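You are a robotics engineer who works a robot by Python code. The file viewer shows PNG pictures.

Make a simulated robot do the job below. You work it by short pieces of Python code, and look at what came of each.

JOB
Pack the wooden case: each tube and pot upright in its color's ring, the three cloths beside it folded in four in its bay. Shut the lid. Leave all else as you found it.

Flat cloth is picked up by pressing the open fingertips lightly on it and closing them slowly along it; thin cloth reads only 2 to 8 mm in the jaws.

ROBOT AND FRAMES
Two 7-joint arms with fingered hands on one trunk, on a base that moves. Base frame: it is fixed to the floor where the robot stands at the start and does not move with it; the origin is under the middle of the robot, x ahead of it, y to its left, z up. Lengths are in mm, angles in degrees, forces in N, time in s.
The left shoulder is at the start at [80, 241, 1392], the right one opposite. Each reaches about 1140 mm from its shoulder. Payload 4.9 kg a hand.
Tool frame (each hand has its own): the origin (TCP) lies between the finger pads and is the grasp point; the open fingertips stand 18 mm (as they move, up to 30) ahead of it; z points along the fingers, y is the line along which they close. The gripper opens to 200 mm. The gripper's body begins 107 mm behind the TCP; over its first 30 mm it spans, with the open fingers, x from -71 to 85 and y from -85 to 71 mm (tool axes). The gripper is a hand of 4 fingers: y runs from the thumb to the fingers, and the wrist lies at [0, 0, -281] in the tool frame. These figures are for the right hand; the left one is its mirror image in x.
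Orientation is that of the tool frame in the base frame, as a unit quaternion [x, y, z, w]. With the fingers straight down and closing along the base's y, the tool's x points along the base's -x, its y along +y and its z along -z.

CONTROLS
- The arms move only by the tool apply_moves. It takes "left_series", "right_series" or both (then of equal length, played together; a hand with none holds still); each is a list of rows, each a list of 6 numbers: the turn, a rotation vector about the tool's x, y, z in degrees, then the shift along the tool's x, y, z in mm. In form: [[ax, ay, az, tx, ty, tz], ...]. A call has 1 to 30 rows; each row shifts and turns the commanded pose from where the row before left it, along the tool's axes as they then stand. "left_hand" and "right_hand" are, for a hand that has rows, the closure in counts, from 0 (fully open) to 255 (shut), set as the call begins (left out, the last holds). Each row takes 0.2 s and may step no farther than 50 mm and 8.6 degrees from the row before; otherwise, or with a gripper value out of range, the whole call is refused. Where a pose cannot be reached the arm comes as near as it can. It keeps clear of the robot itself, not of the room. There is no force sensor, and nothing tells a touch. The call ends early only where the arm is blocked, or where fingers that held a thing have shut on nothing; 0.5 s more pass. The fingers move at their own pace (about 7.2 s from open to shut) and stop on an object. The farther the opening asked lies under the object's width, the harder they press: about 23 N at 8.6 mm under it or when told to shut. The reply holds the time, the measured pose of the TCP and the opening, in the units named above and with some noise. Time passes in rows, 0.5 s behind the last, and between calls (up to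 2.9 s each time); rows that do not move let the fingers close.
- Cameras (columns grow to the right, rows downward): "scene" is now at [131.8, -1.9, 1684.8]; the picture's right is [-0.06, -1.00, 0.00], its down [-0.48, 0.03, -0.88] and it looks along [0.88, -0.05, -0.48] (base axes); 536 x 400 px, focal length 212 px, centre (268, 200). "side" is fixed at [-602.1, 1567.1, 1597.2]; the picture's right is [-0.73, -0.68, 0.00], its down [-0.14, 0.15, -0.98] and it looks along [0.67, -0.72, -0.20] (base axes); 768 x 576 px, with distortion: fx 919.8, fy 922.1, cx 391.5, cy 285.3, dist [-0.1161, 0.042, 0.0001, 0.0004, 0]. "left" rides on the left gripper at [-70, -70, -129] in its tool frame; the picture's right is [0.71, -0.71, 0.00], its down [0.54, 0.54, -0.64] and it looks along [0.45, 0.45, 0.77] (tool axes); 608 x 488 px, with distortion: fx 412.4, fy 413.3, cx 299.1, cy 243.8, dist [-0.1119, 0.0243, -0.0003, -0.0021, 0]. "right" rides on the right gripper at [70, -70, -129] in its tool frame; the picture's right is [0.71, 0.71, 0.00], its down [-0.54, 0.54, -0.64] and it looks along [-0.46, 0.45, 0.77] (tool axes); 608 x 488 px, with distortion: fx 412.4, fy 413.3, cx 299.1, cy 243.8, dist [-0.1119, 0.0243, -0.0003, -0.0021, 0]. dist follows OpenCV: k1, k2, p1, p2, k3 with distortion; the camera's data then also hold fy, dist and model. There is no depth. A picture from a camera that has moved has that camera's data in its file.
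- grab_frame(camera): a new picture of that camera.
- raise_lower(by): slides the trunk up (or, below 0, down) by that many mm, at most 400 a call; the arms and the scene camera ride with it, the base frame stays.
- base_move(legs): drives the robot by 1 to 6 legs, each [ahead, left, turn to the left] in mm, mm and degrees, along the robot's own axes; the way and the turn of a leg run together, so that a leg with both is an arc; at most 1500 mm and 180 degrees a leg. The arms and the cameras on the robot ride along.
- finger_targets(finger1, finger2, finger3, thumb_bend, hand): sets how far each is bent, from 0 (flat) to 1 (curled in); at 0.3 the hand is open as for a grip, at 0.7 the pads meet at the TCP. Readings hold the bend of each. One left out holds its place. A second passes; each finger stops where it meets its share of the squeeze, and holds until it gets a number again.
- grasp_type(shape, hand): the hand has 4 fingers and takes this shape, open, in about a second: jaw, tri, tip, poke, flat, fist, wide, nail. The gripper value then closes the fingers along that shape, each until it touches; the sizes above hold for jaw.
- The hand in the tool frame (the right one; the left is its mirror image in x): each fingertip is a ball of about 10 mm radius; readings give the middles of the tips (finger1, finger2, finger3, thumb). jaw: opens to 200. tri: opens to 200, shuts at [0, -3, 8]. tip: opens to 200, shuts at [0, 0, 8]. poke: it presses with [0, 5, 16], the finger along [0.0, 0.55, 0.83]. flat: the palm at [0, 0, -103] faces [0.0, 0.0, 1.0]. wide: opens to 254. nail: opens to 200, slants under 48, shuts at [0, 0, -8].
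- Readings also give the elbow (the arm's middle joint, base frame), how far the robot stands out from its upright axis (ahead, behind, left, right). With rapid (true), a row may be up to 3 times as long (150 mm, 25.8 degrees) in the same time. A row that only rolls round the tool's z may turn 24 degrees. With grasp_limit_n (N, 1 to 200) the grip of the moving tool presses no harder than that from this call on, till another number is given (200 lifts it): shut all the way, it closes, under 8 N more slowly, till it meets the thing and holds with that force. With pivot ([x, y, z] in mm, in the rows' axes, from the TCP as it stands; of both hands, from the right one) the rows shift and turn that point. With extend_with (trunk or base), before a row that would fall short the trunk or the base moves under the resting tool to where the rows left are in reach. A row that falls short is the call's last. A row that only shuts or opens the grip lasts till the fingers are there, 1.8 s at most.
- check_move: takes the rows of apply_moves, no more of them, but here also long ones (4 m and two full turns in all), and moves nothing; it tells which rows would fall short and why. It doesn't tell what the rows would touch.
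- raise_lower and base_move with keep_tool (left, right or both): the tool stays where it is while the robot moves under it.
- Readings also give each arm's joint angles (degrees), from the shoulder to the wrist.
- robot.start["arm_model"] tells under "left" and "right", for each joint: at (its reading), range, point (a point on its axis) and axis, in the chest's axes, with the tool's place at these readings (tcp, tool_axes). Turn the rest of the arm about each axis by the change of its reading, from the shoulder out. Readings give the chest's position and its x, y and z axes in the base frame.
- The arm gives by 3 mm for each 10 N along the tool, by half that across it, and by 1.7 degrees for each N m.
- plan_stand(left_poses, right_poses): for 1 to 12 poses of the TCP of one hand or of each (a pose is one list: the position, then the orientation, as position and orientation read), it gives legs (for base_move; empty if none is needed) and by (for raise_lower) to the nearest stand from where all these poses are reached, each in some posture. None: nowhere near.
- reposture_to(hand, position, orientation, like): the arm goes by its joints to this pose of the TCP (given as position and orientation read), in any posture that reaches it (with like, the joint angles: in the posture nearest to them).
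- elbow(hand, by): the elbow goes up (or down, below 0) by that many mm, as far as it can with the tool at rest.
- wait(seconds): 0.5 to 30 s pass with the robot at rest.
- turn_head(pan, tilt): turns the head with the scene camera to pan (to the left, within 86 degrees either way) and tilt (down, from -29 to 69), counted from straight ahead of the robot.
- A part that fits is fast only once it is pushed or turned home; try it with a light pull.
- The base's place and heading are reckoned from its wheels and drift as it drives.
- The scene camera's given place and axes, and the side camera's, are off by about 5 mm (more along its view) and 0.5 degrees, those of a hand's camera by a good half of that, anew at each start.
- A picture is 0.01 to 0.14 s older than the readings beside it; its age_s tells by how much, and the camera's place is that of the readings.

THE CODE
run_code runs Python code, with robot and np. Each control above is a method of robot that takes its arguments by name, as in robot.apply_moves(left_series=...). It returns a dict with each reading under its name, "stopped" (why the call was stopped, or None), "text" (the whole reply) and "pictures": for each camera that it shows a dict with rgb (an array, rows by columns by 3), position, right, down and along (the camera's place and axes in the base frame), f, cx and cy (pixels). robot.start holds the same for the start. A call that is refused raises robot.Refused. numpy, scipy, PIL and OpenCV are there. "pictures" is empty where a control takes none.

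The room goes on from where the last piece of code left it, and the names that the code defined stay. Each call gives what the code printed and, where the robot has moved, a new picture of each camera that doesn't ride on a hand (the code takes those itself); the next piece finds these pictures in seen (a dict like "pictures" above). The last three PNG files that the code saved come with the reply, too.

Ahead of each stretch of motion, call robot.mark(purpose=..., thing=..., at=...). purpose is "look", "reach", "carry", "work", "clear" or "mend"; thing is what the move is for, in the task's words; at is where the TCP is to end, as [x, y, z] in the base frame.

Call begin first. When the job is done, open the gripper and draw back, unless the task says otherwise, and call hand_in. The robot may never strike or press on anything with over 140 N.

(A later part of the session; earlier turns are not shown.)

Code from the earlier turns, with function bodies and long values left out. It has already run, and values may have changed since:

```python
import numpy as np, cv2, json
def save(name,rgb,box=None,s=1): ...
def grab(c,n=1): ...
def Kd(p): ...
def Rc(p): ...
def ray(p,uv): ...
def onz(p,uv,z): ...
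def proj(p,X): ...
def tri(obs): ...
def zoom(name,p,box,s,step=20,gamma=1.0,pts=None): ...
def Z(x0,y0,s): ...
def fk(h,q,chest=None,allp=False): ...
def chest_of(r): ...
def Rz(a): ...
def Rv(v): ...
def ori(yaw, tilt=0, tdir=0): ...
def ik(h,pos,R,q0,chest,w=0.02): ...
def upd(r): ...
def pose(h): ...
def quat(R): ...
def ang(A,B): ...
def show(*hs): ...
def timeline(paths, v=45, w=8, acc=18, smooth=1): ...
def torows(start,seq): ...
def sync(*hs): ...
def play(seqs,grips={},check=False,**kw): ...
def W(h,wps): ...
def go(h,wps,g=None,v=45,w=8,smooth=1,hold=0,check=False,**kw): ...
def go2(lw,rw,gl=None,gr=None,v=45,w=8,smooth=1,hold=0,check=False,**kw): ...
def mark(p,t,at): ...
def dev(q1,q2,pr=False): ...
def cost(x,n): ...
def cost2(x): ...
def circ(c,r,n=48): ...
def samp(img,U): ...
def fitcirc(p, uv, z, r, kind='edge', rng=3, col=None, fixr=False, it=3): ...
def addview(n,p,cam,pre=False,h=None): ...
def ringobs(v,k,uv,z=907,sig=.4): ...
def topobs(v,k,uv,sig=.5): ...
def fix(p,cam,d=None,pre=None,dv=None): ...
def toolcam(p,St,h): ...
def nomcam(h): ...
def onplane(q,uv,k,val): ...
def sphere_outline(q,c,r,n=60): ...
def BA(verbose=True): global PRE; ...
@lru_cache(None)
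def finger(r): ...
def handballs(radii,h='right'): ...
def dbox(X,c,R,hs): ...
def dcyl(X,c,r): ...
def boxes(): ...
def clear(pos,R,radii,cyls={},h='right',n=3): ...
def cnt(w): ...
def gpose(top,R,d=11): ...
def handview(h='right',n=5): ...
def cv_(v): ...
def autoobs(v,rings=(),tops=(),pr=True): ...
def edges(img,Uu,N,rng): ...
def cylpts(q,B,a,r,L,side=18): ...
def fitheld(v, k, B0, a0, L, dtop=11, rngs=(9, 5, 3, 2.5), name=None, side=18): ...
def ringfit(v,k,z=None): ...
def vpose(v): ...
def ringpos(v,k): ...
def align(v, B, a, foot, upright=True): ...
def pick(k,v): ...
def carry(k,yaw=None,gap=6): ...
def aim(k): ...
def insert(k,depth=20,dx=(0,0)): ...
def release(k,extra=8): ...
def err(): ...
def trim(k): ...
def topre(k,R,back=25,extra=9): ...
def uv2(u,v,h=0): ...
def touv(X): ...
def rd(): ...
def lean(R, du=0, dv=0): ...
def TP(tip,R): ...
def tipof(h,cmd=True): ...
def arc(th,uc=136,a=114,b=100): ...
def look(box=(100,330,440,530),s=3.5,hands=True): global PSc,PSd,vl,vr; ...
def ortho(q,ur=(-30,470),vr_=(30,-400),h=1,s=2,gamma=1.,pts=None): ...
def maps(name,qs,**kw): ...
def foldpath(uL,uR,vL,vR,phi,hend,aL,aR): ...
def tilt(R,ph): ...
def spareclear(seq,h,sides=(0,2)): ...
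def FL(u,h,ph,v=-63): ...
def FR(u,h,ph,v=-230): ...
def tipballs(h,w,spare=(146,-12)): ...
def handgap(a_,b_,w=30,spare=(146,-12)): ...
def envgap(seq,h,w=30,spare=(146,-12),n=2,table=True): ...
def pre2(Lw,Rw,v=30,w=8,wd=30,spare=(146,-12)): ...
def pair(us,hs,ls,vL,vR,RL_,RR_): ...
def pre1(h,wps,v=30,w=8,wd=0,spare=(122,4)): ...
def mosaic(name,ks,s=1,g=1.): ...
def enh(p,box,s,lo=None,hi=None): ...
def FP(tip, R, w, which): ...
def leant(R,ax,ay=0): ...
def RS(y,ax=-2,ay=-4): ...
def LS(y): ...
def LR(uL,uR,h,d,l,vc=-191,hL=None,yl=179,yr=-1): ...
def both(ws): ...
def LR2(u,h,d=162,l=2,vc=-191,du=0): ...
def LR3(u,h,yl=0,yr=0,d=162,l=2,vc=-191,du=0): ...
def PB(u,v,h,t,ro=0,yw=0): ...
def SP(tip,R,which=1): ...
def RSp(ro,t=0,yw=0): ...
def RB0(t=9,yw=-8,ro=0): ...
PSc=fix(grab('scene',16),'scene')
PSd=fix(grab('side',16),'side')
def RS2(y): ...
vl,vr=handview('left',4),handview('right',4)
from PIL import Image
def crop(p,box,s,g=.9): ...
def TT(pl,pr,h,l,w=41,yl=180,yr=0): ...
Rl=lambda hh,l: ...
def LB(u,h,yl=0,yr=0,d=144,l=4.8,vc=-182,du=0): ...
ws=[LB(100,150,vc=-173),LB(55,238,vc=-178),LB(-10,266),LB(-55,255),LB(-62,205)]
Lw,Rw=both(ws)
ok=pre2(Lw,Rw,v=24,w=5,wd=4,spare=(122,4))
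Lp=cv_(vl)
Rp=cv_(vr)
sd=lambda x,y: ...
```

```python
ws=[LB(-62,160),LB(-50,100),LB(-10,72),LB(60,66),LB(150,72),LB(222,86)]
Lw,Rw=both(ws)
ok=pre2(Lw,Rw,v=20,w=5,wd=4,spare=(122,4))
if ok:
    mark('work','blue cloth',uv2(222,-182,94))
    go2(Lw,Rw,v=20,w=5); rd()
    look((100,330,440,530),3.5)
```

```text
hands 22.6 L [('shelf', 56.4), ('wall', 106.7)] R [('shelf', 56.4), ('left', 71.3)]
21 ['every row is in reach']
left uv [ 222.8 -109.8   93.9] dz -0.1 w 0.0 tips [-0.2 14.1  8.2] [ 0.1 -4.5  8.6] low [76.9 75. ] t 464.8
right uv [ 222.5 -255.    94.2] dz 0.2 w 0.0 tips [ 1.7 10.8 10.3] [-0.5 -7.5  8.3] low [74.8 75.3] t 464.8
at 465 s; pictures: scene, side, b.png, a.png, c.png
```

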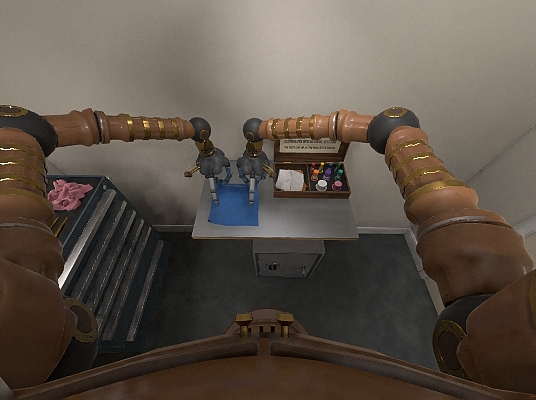

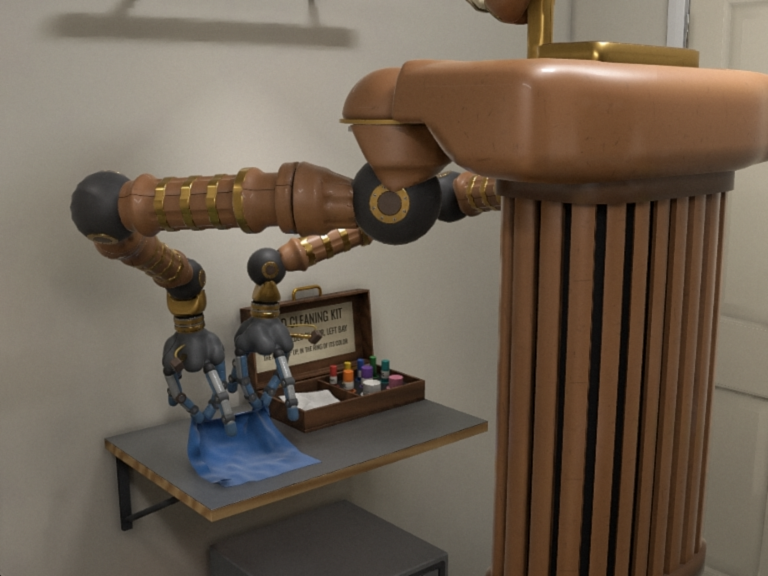

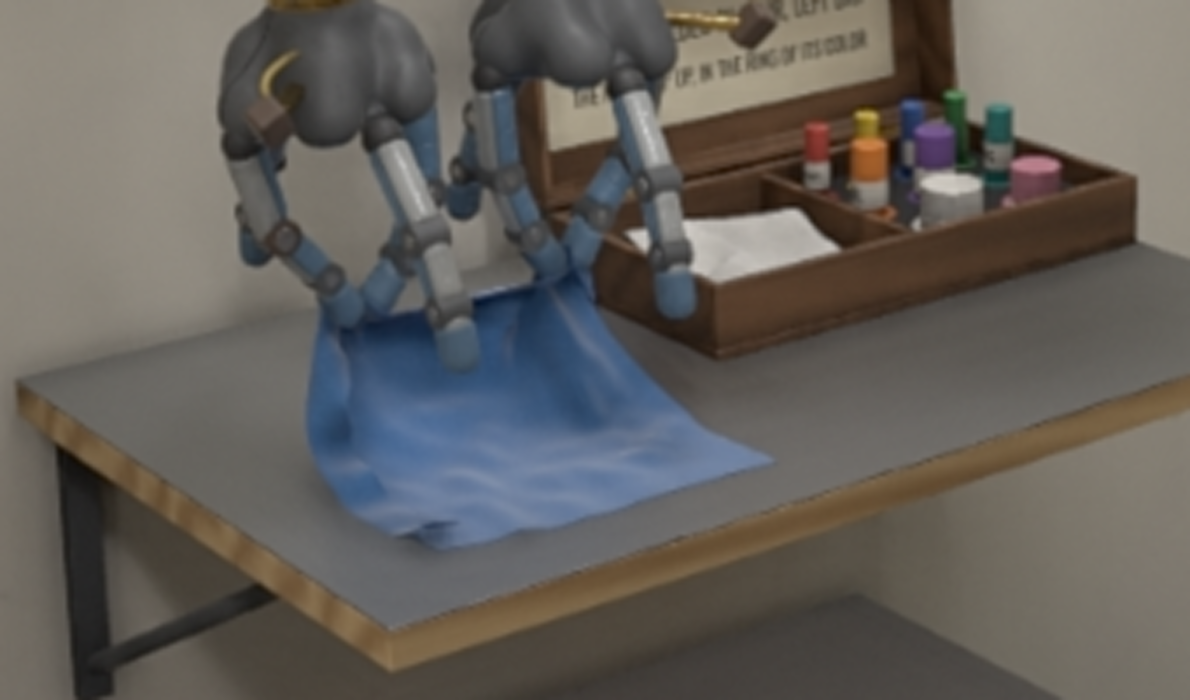

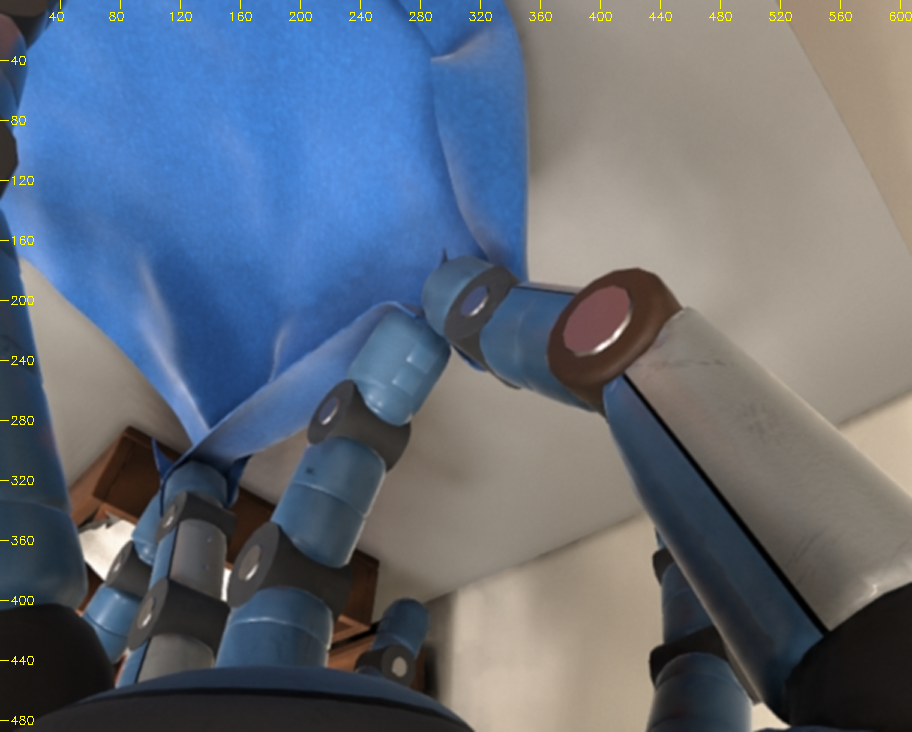

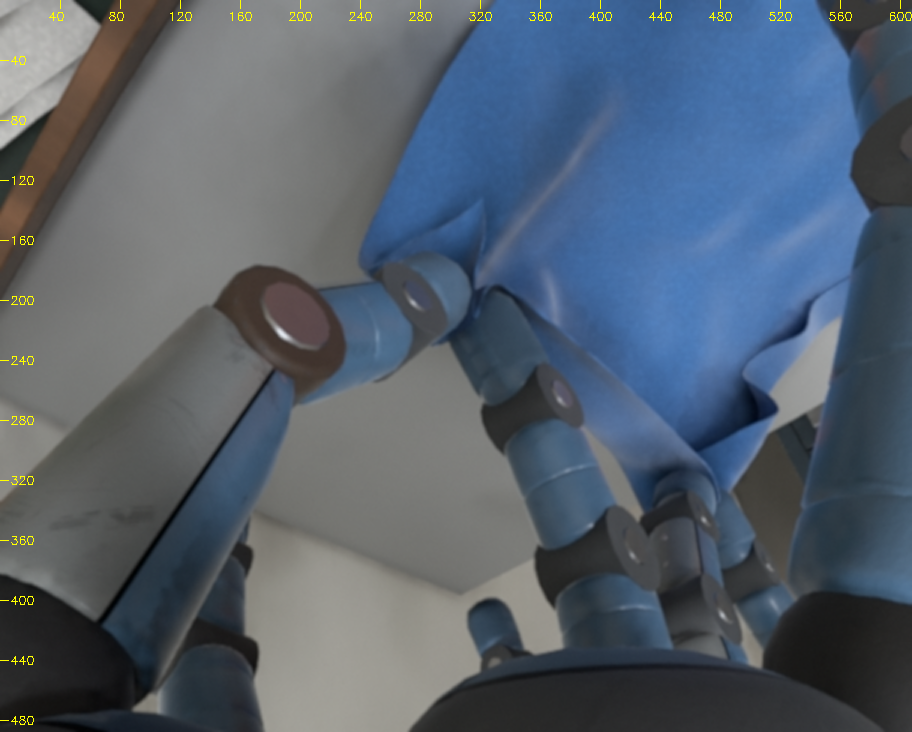

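```python
Lp=cv_(vl); Rp=cv_(vr)
maps('a.png',[PSc,PSd],ur=(20,260),vr_=(0,-330),h=1.5,s=2.3,gamma=.8)
zoom('b.png',PSd,(175,410,275,495),11,10,.8)
zoom('c.png',PSc,(195,175,275,235),13,10,.7)
```

```text
at 465 s; pictures: a.png, b.png, c.png
```

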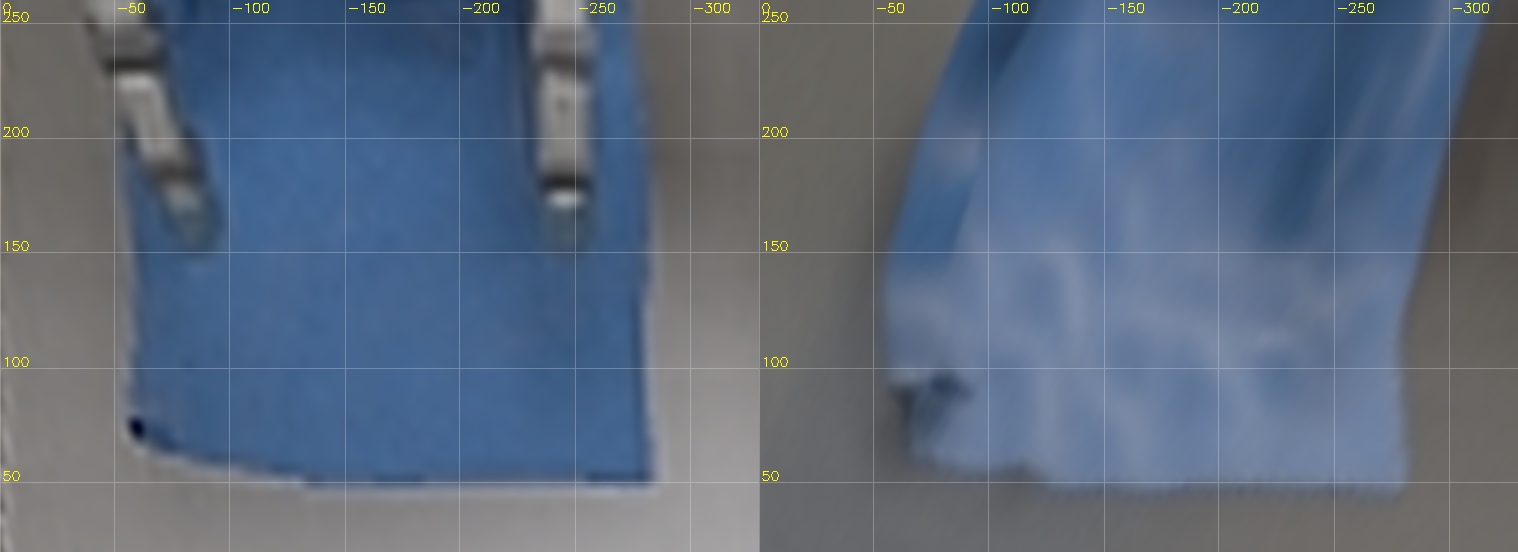

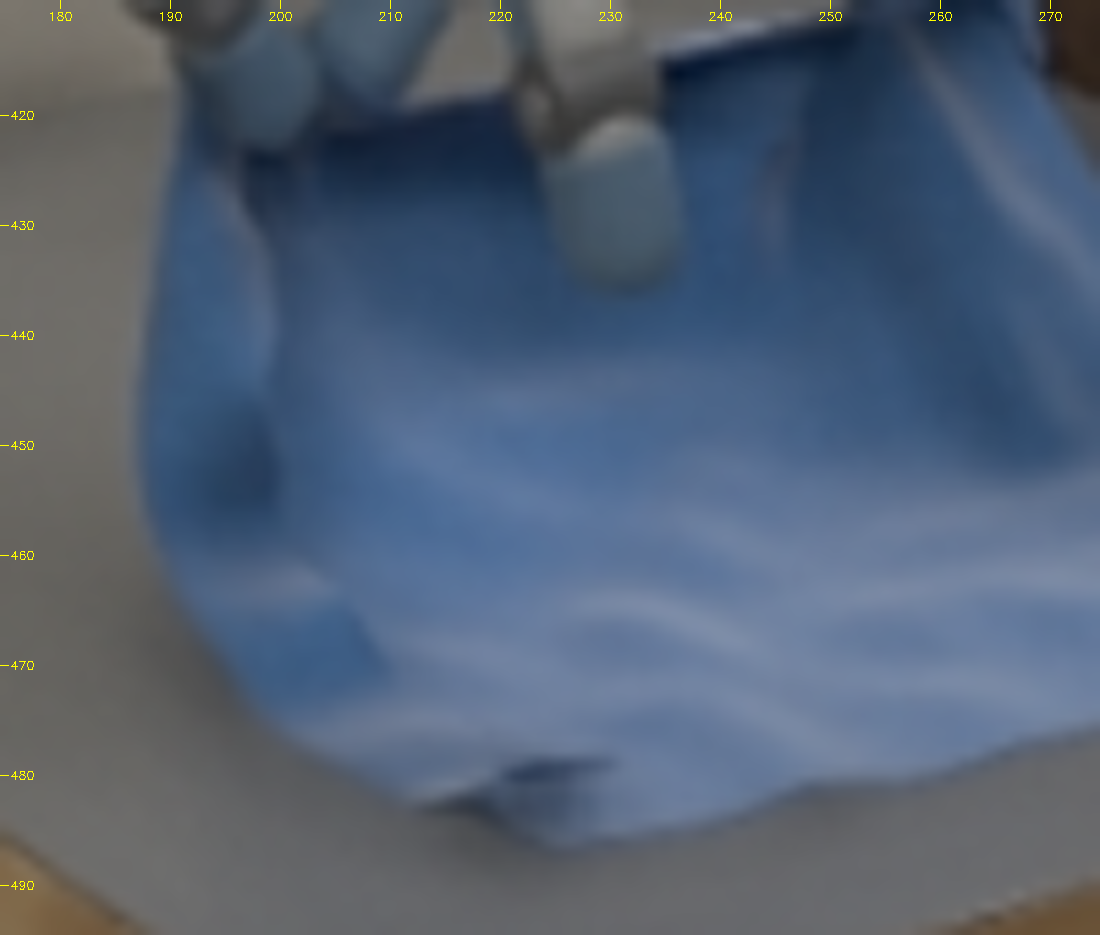

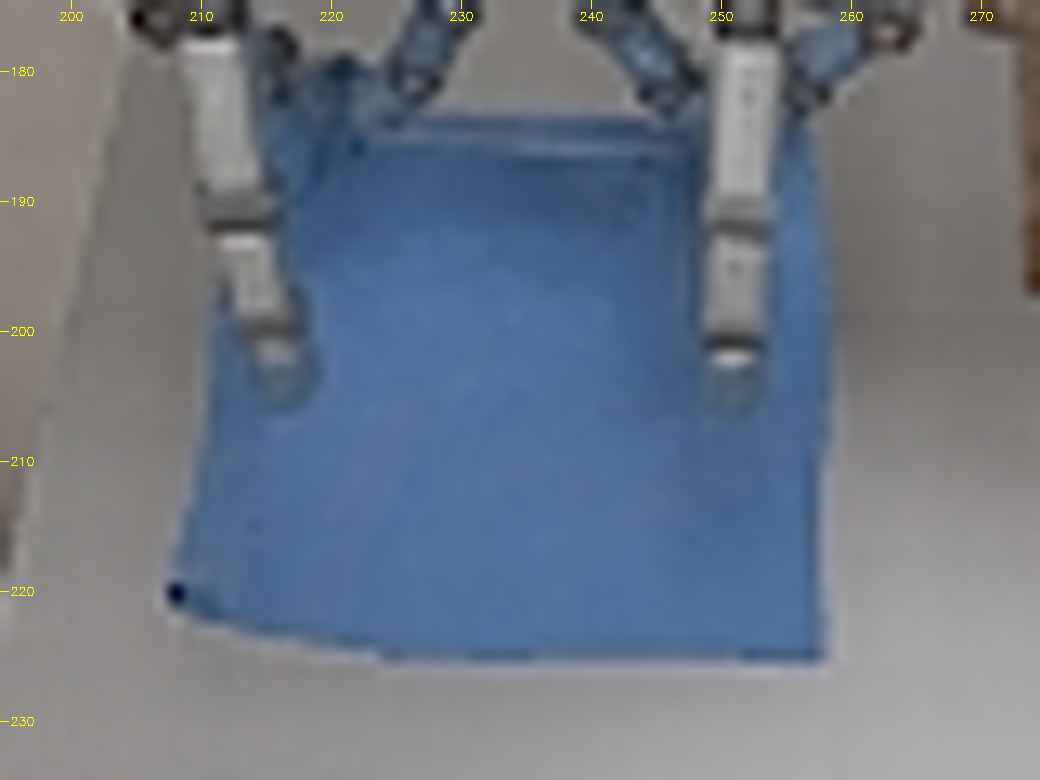

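```python
ws=[LB(190,150,yl=-8,d=143,l=5),LB(120,232,yl=-22,d=142,l=5.2),LB(20,258,yl=-30,d=141,l=5.5),LB(-55,235,yl=-30,d=141,l=5.5),LB(-62,175,yl=-30,d=141,l=5.5)]
Lw,Rw=both(ws)
ok=pre2(Lw,Rw,v=26,w=5,wd=4,spare=(122,4))
if ok:
    mark('mend','blue cloth',uv2(-62,-182,183))
    go2(Lw,Rw,v=26,w=5); rd()
    look((130,300,470,560),3.3)
    zoom('a.png',PSc,(170,200,290,280),9,10,.7)
```

```text
hands 22.6 L [('shelf', 87.1), ('wall', 112.2)] R [('left', 81.8), ('front', 81.9)]
18 ['every row is in reach']
left uv [ -62.  -112.4  183.3] dz 0.3 w 0.0 tips [ 0.4 14.2  8.1] [ 0.1 -4.5  8.6] low [166.4 164.4] t 469.1
right uv [ -62.  -253.   183.3] dz 0.3 w 0.0 tips [ 1.7 10.8 10.3] [-0.5 -7.5  8.3] low [164.1 164.3] t 469.1
at 471 s; pictures: scene, side, b.png, c.png, a.png
```

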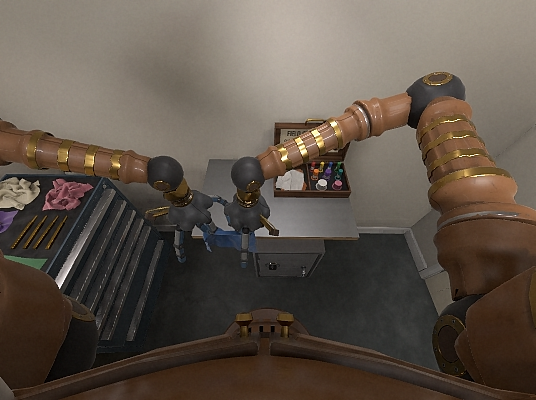

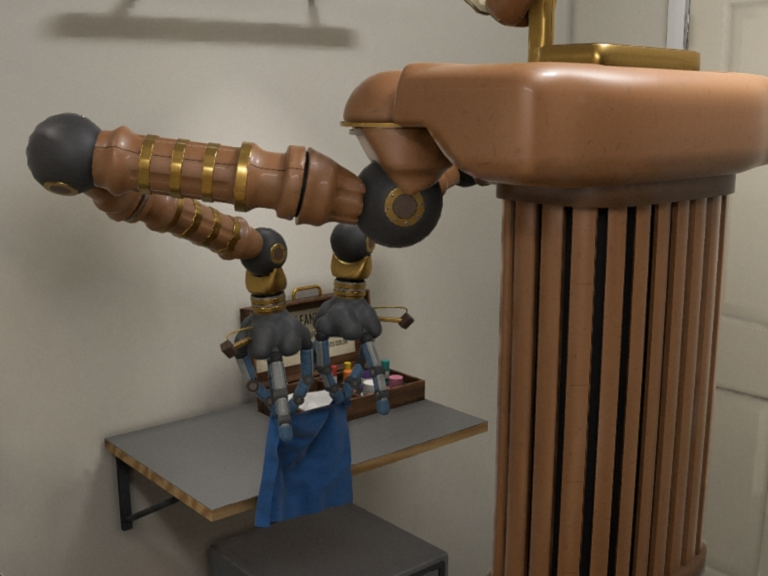

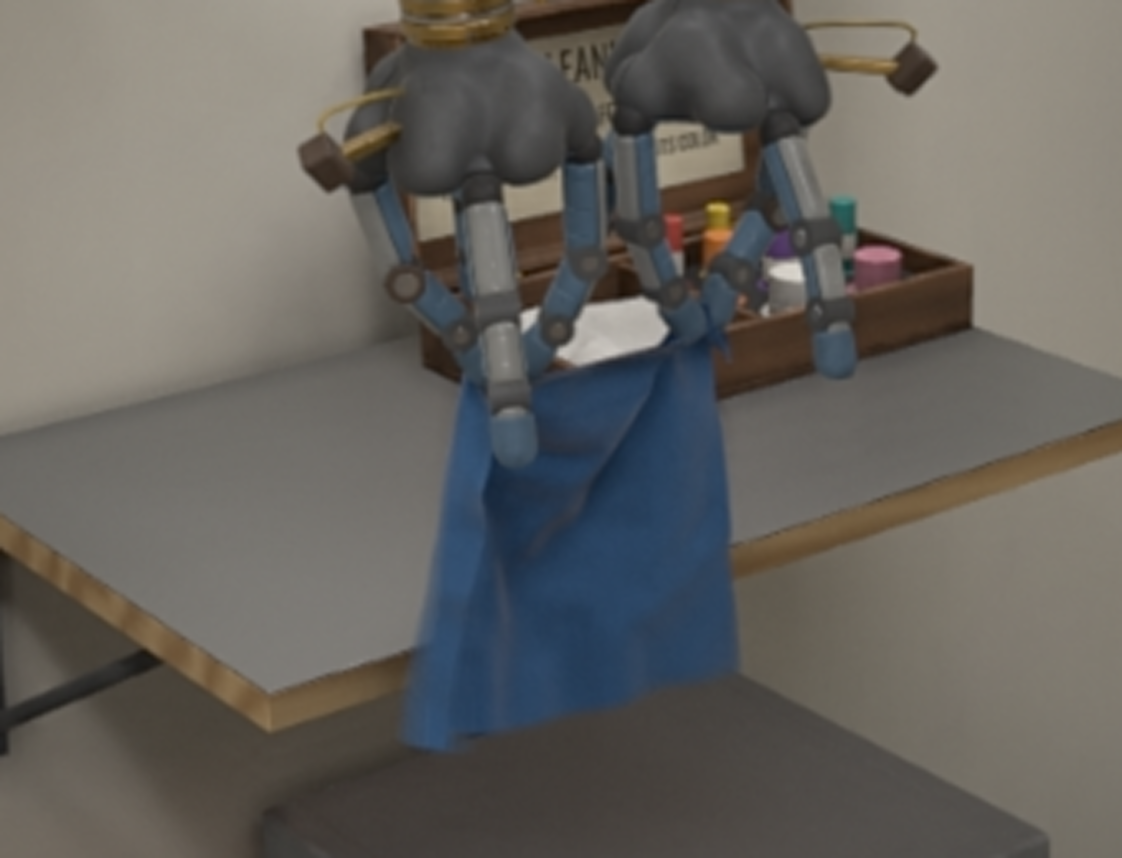

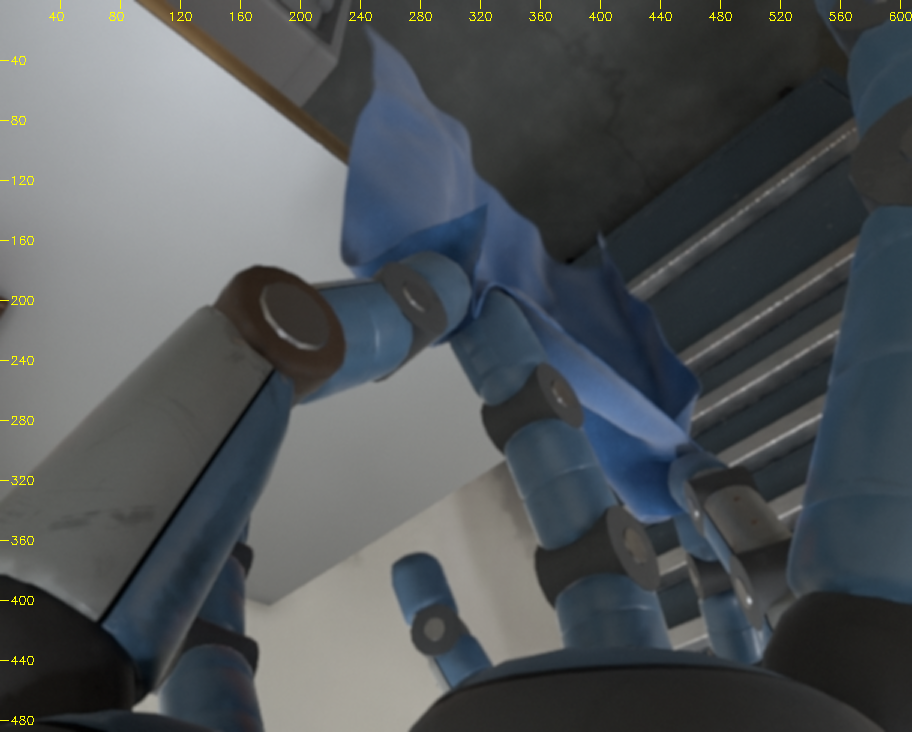

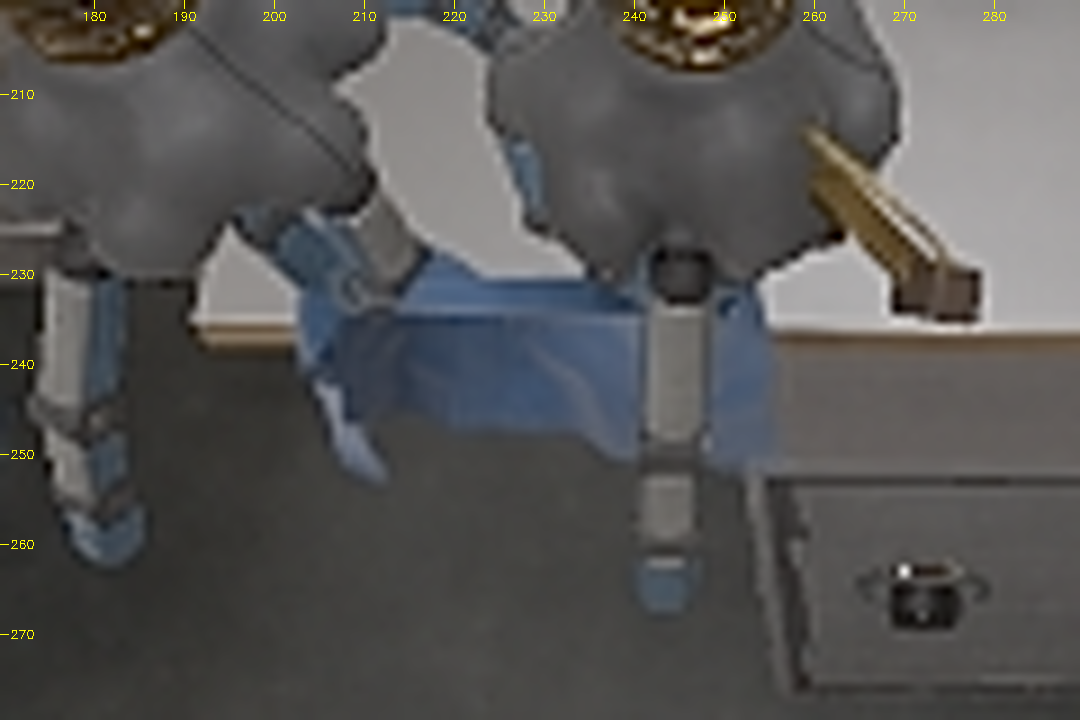

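```python
look((130,300,470,560),3.3)
Lp=cv_(vl); Rp=cv_(vr)
zoom('a.png',Lp,(0,0,608,488),1.7,40,1.1)
zoom('b.png',PSd,(240,385,370,535),7,10,.7)
zoom('c.png',Rp,(330,130,530,380),4,20,.7)
```

```text
at 472 s; pictures: a.png, b.png, c.png
```

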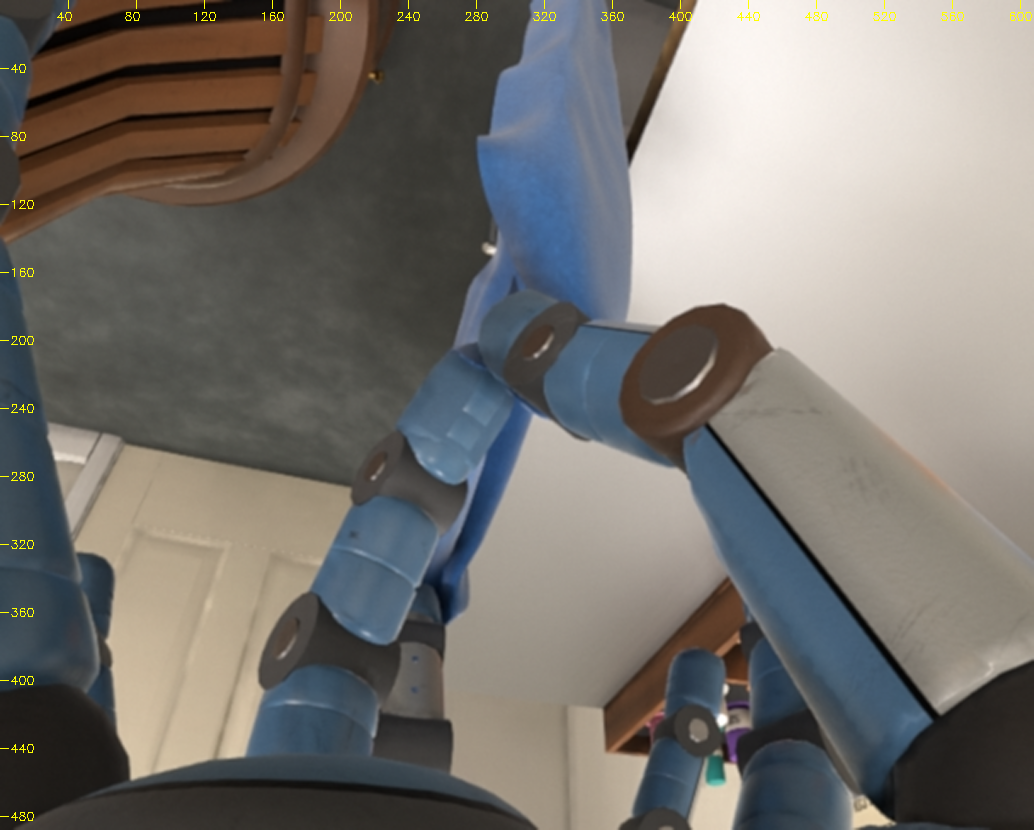

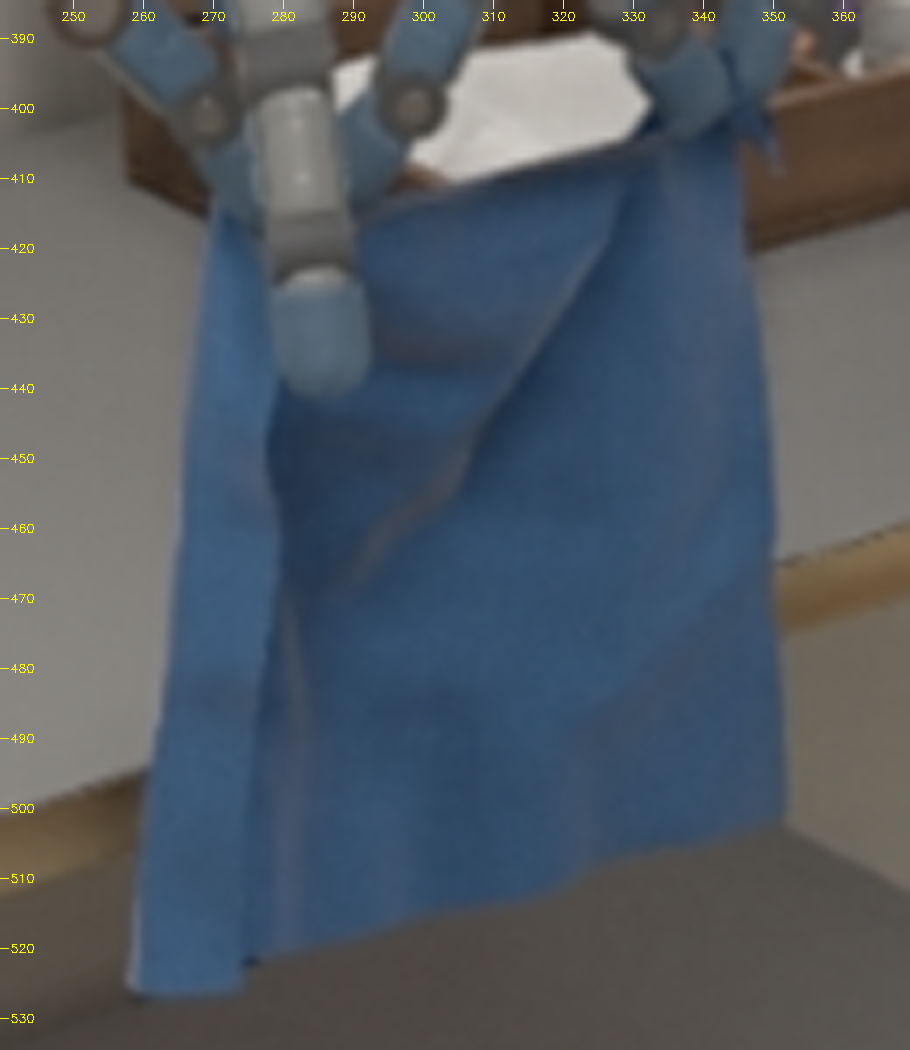

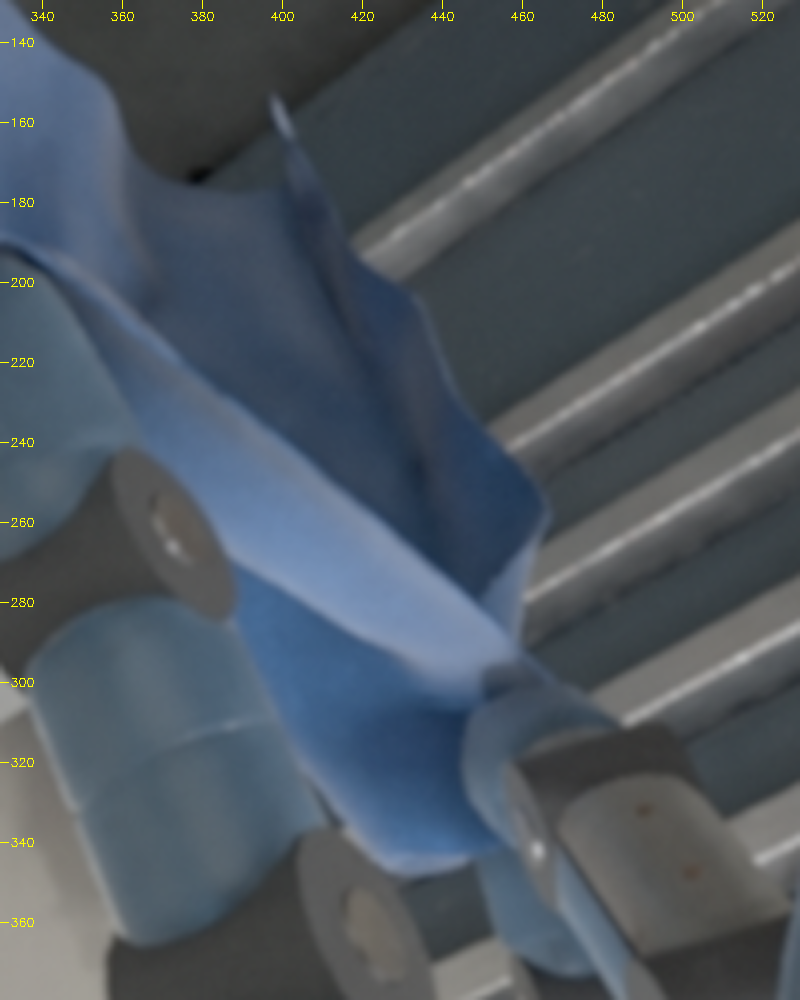

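```python
ws=[LB(-62,175,yl=-5,yr=-8,d=143,l=5),LB(-62,175,yl=25,yr=-18,d=146,l=5)]
Lw,Rw=both(ws)
ok=pre2(Lw,Rw,v=26,w=6,wd=4,spare=(122,4))
def hang():
    global Lp,Rp
    look((130,300,470,560),3.3); Lp=cv_(vl); Rp=cv_(vr)
    zoom('a.png',PSc,(170,200,290,280),7,10,.7)
    A=np.array(Image.open('a.png')); zoom('b.png',PSd,(235,380,375,540),3.5,10,.7); B=np.array(Image.open('b.png'))
    Image.fromarray(np.hstack([A,B])).save('b.png')
    zoom('a.png',Lp,(0,0,608,488),1.5,40,1.1); zoom('c.png',Rp,(0,0,608,488),1.5,40,.8)
if ok:
    mark('mend','blue cloth',uv2(-62,-182,183))
    go2(Lw,Rw,v=26,w=6,hold=3); rd()
    hang()
```

```text
hands 22.9 L [('shelf', 164.0), ('front', 267.5)] R [('shelf', 165.2), ('front', 193.5)]
11 ['every row is in reach']
left uv [ -61.3 -108.7  182.3] dz -0.7 w 0.0 tips [-0.7 13.9  8.4] [ 0.1 -4.5  8.6] low [165.1 163.4] t 475.2
right uv [ -62.2 -255.7  182.9] dz -0.1 w 0.0 tips [ 1.7 10.8 10.3] [-0.5 -7.5  8.3] low [163.6 164. ] t 475.2
at 476 s; pictures: scene, side, b.png, a.png, c.png
```

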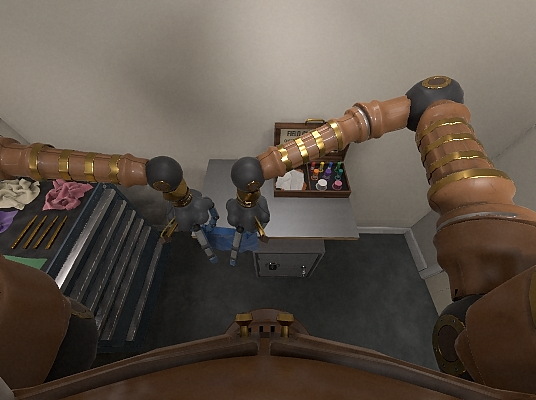

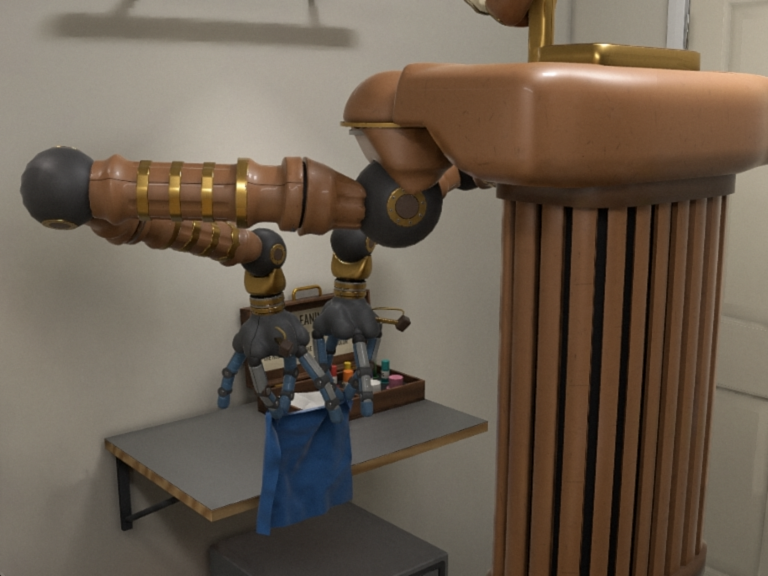

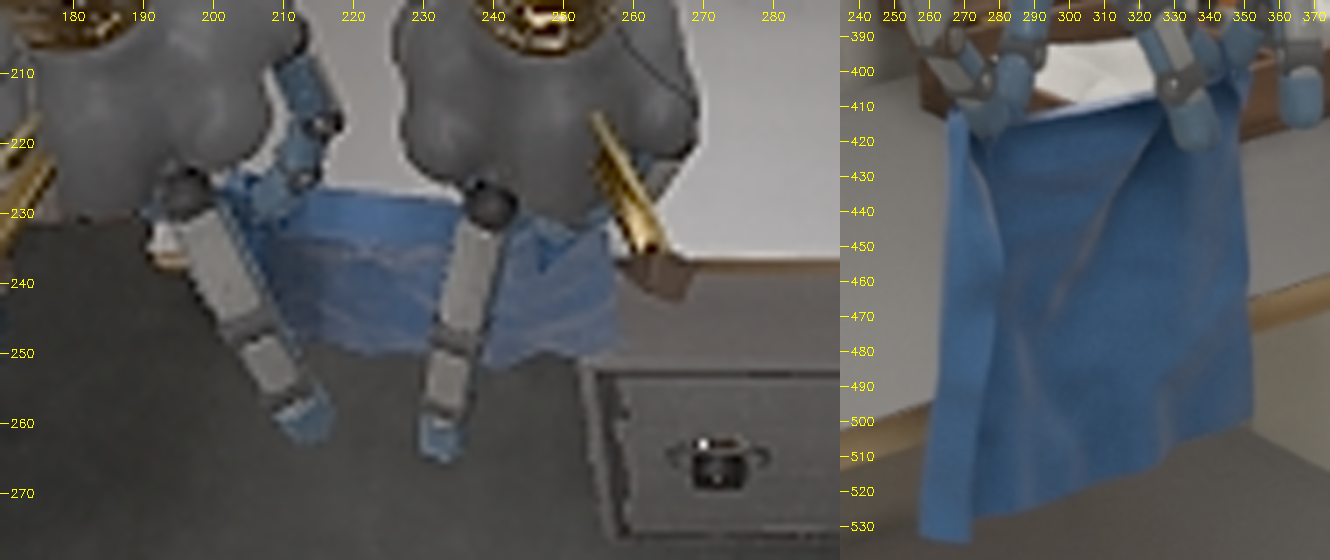

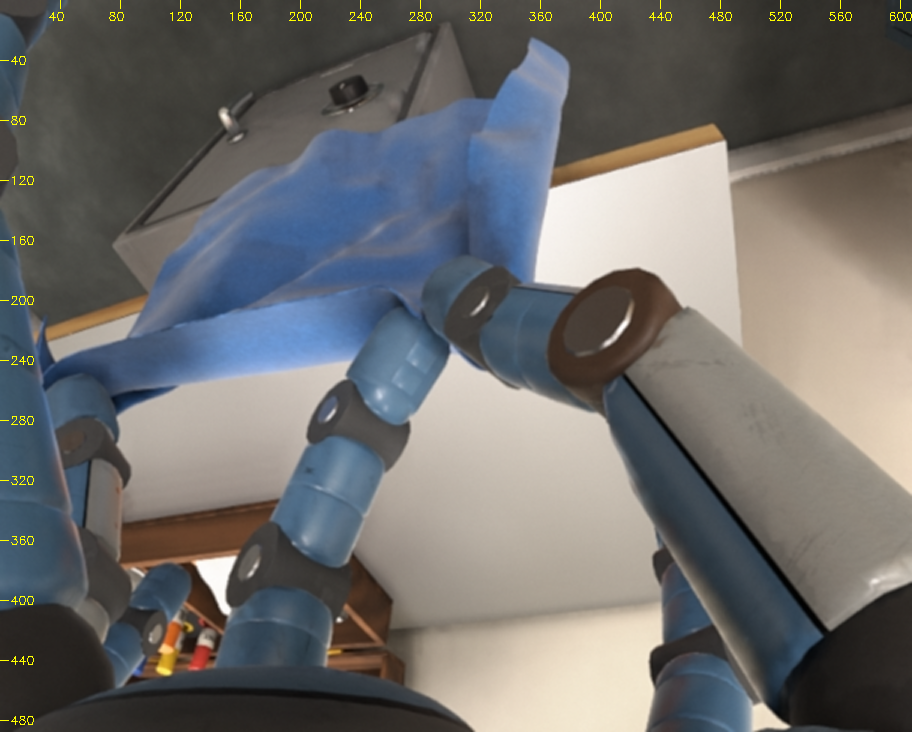

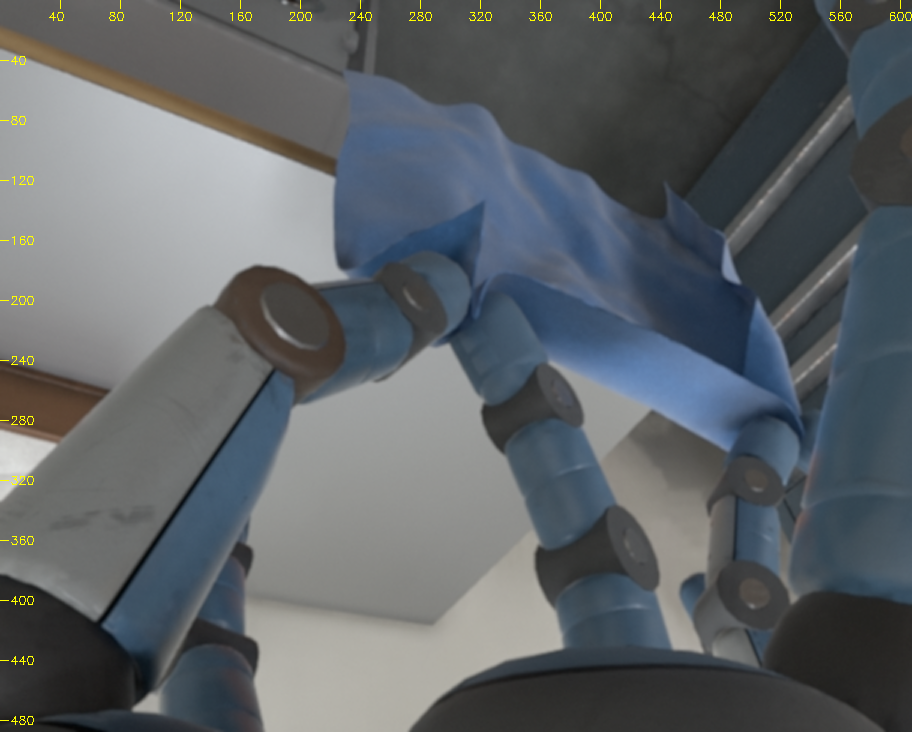

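```python
for n,ob in [('corner',[(Lp,(355,26)),(PSd,(271.5,534.5)),(Rp,(444,121))]),('crease bottom',[(Lp,(379,45)),(PSd,(257,533))]),('BR',[(Rp,(231,47)),(PSd,(352.5,499))])]:
    X,e=tri(ob); print(n,touv(X),e)
# trace the free edge and the crease between left camera and side camera
def trace(A,pa,B,pb):
    pb=np.array(pb,float); t=np.linspace(0,len(pb)-1,300); Q=np.c_[np.interp(t,np.arange(len(pb)),pb[:,0]),np.interp(t,np.arange(len(pb)),pb[:,1])]
    for p in pa:
        r=[tri([(A,p),(B,tuple(q))]) for q in Q]; i=int(np.argmin([sum(e) for X,e in r])); print('  ',p,touv(r[i][0]),r[i][1])
print('edge'); trace(PSd,[(273,428),(279,443),(281,455),(279,478),(275,505),(272,530)],Lp,[(310,175),(313,120),(313,93),(322,88),(328,62),(348,45),(355,26)])
print('crease'); trace(PSd,[(266,420),(264,445),(262,475),(259,505),(257,530)],Lp,[(356,188),(362,150),(368,110),(375,80),(379,45)])
zoom('a.png',Lp,(280,10,420,200),5,20,1.1); zoom('c.png',Rp,(400,100,560,320),4.5,20,.8)
```

```text
corner [-67.9 -79.7 -50. ] [1.3, 2.6, 1.4]
crease bottom [-46.6 -64.6 -51.4] [0.5, 0.5]
BR [ -42.4 -288.2  -51.5] [1.2, 1.2]
edge
   (273, 428) [ -53.4 -106.   141.9] [3.1, 3.1]
   (279, 443) [ -69.2 -103.7  119. ] [0.0, 0.0]
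   (281, 455) [ -77.  -102.1   99.2] [0.0, 0.0]
   (279, 478) [ -47.9 -115.5   42.1] [0.0, 0.0]
   (275, 505) [   3.5 -138.5  -36.3] [0.0, 0.0]
   (272, 530) [  50.3 -160.  -112.9] [0.0, 0.0]
crease
   (266, 420) [-55.5 -86.8 162.2] [0.0, 0.0]
   (264, 445) [-53.7 -82.1 116. ] [0.0, 0.0]
   (262, 475) [-59.6 -72.1  63.7] [0.0, 0.0]
   (259, 505) [-52.2 -68.2   4.5] [0.0, 0.0]
   (257, 530) [-48.3 -64.3 -44.8] [0.1, 0.1]
at 476 s; pictures: a.png, c.png
```

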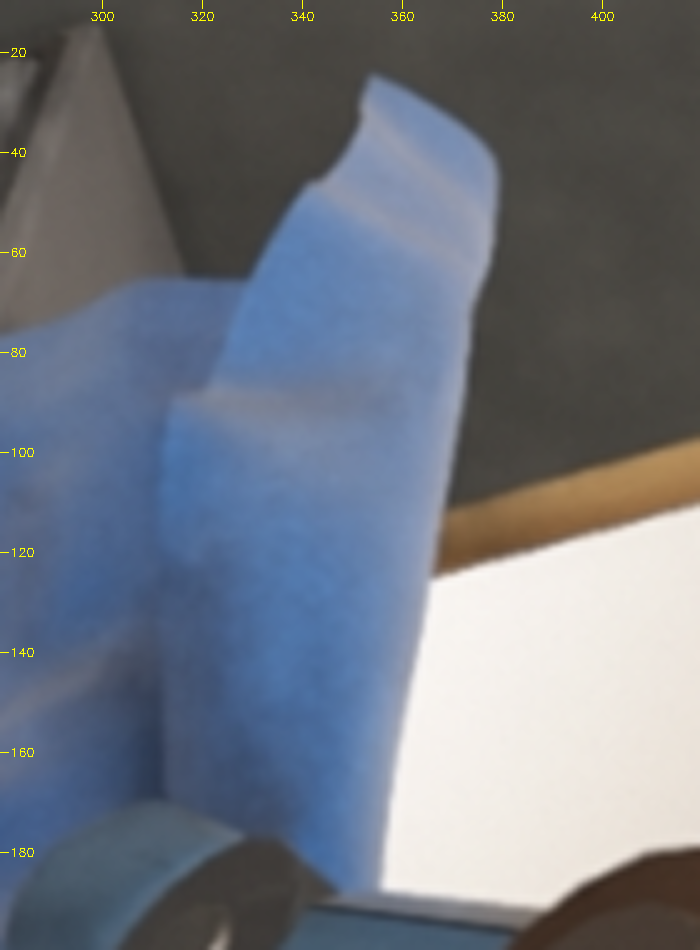

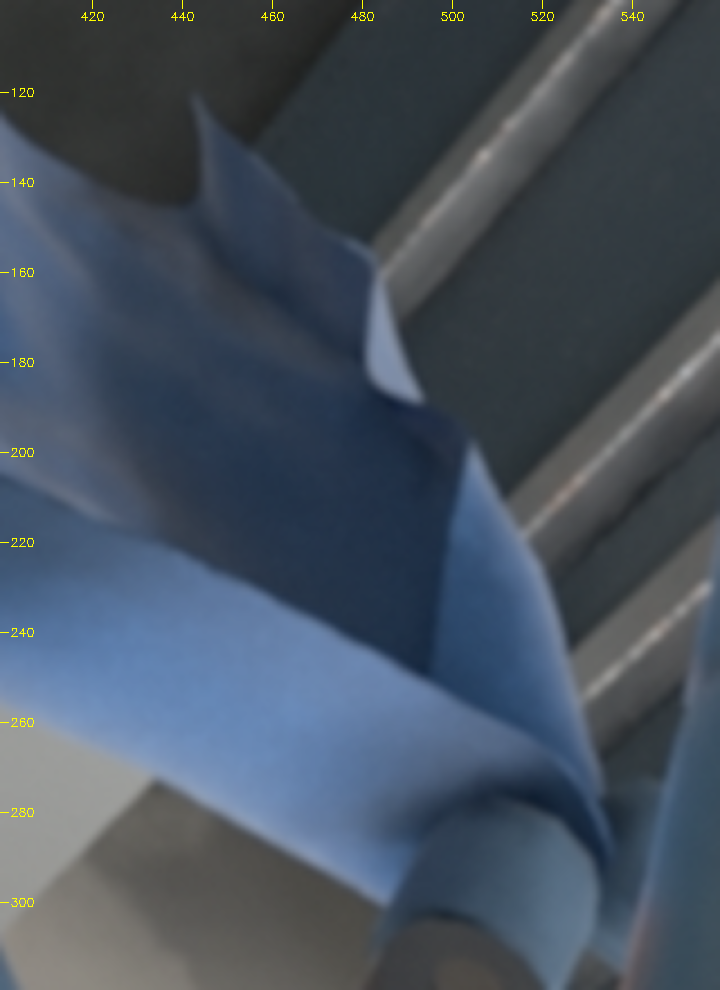

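```python
def LT(u,hL,hR,vc,yl=-20,yr=-18,D=143,l=5,du=0):
    d=np.sqrt(D*D-(hL-hR)**2-du*du)
    return LR(u+du/2,u-du/2,hR,d,l,vc,hL=hL,yl=180+yl,yr=yr)
ws=[LT(-60,240,250,-170,yl=5),LT(-10,256,280,-150,yl=-12),LT(50,250,278,-132)]
Lw,Rw=both(ws)
ok=pre2(Lw,Rw,v=20,w=6,wd=4,spare=(122,4))
if ok:
    mark('mend','blue cloth',uv2(50,-132,272))
    go2(Lw,Rw,v=20,w=6,hold=4); rd()
    look((130,300,470,560),3.3); Lp=cv_(vl); Rp=cv_(vr)
    zoom('b.png',PSd,(190,340,330,500),6,10,.7)
```

```text
hands 23.6 L [('shelf', 172.2), ('wall', 286.0)] R [('shelf', 174.2), ('front', 199.5)]
12 ['every row is in reach']
left uv [ 51.  -61.5 257.7] dz -0.3 w 0.0 tips [ 1.3 13.7  7.8] [ 0.1 -4.5  8.6] low [241.1 238.8] t 479.1
right uv [  50.6 -203.4  285.6] dz -0.4 w 0.0 tips [ 1.7 10.8 10.3] [-0.5 -7.5  8.3] low [266.3 266.7] t 479.1
at 481 s; pictures: scene, side, a.png, c.png, b.png
```

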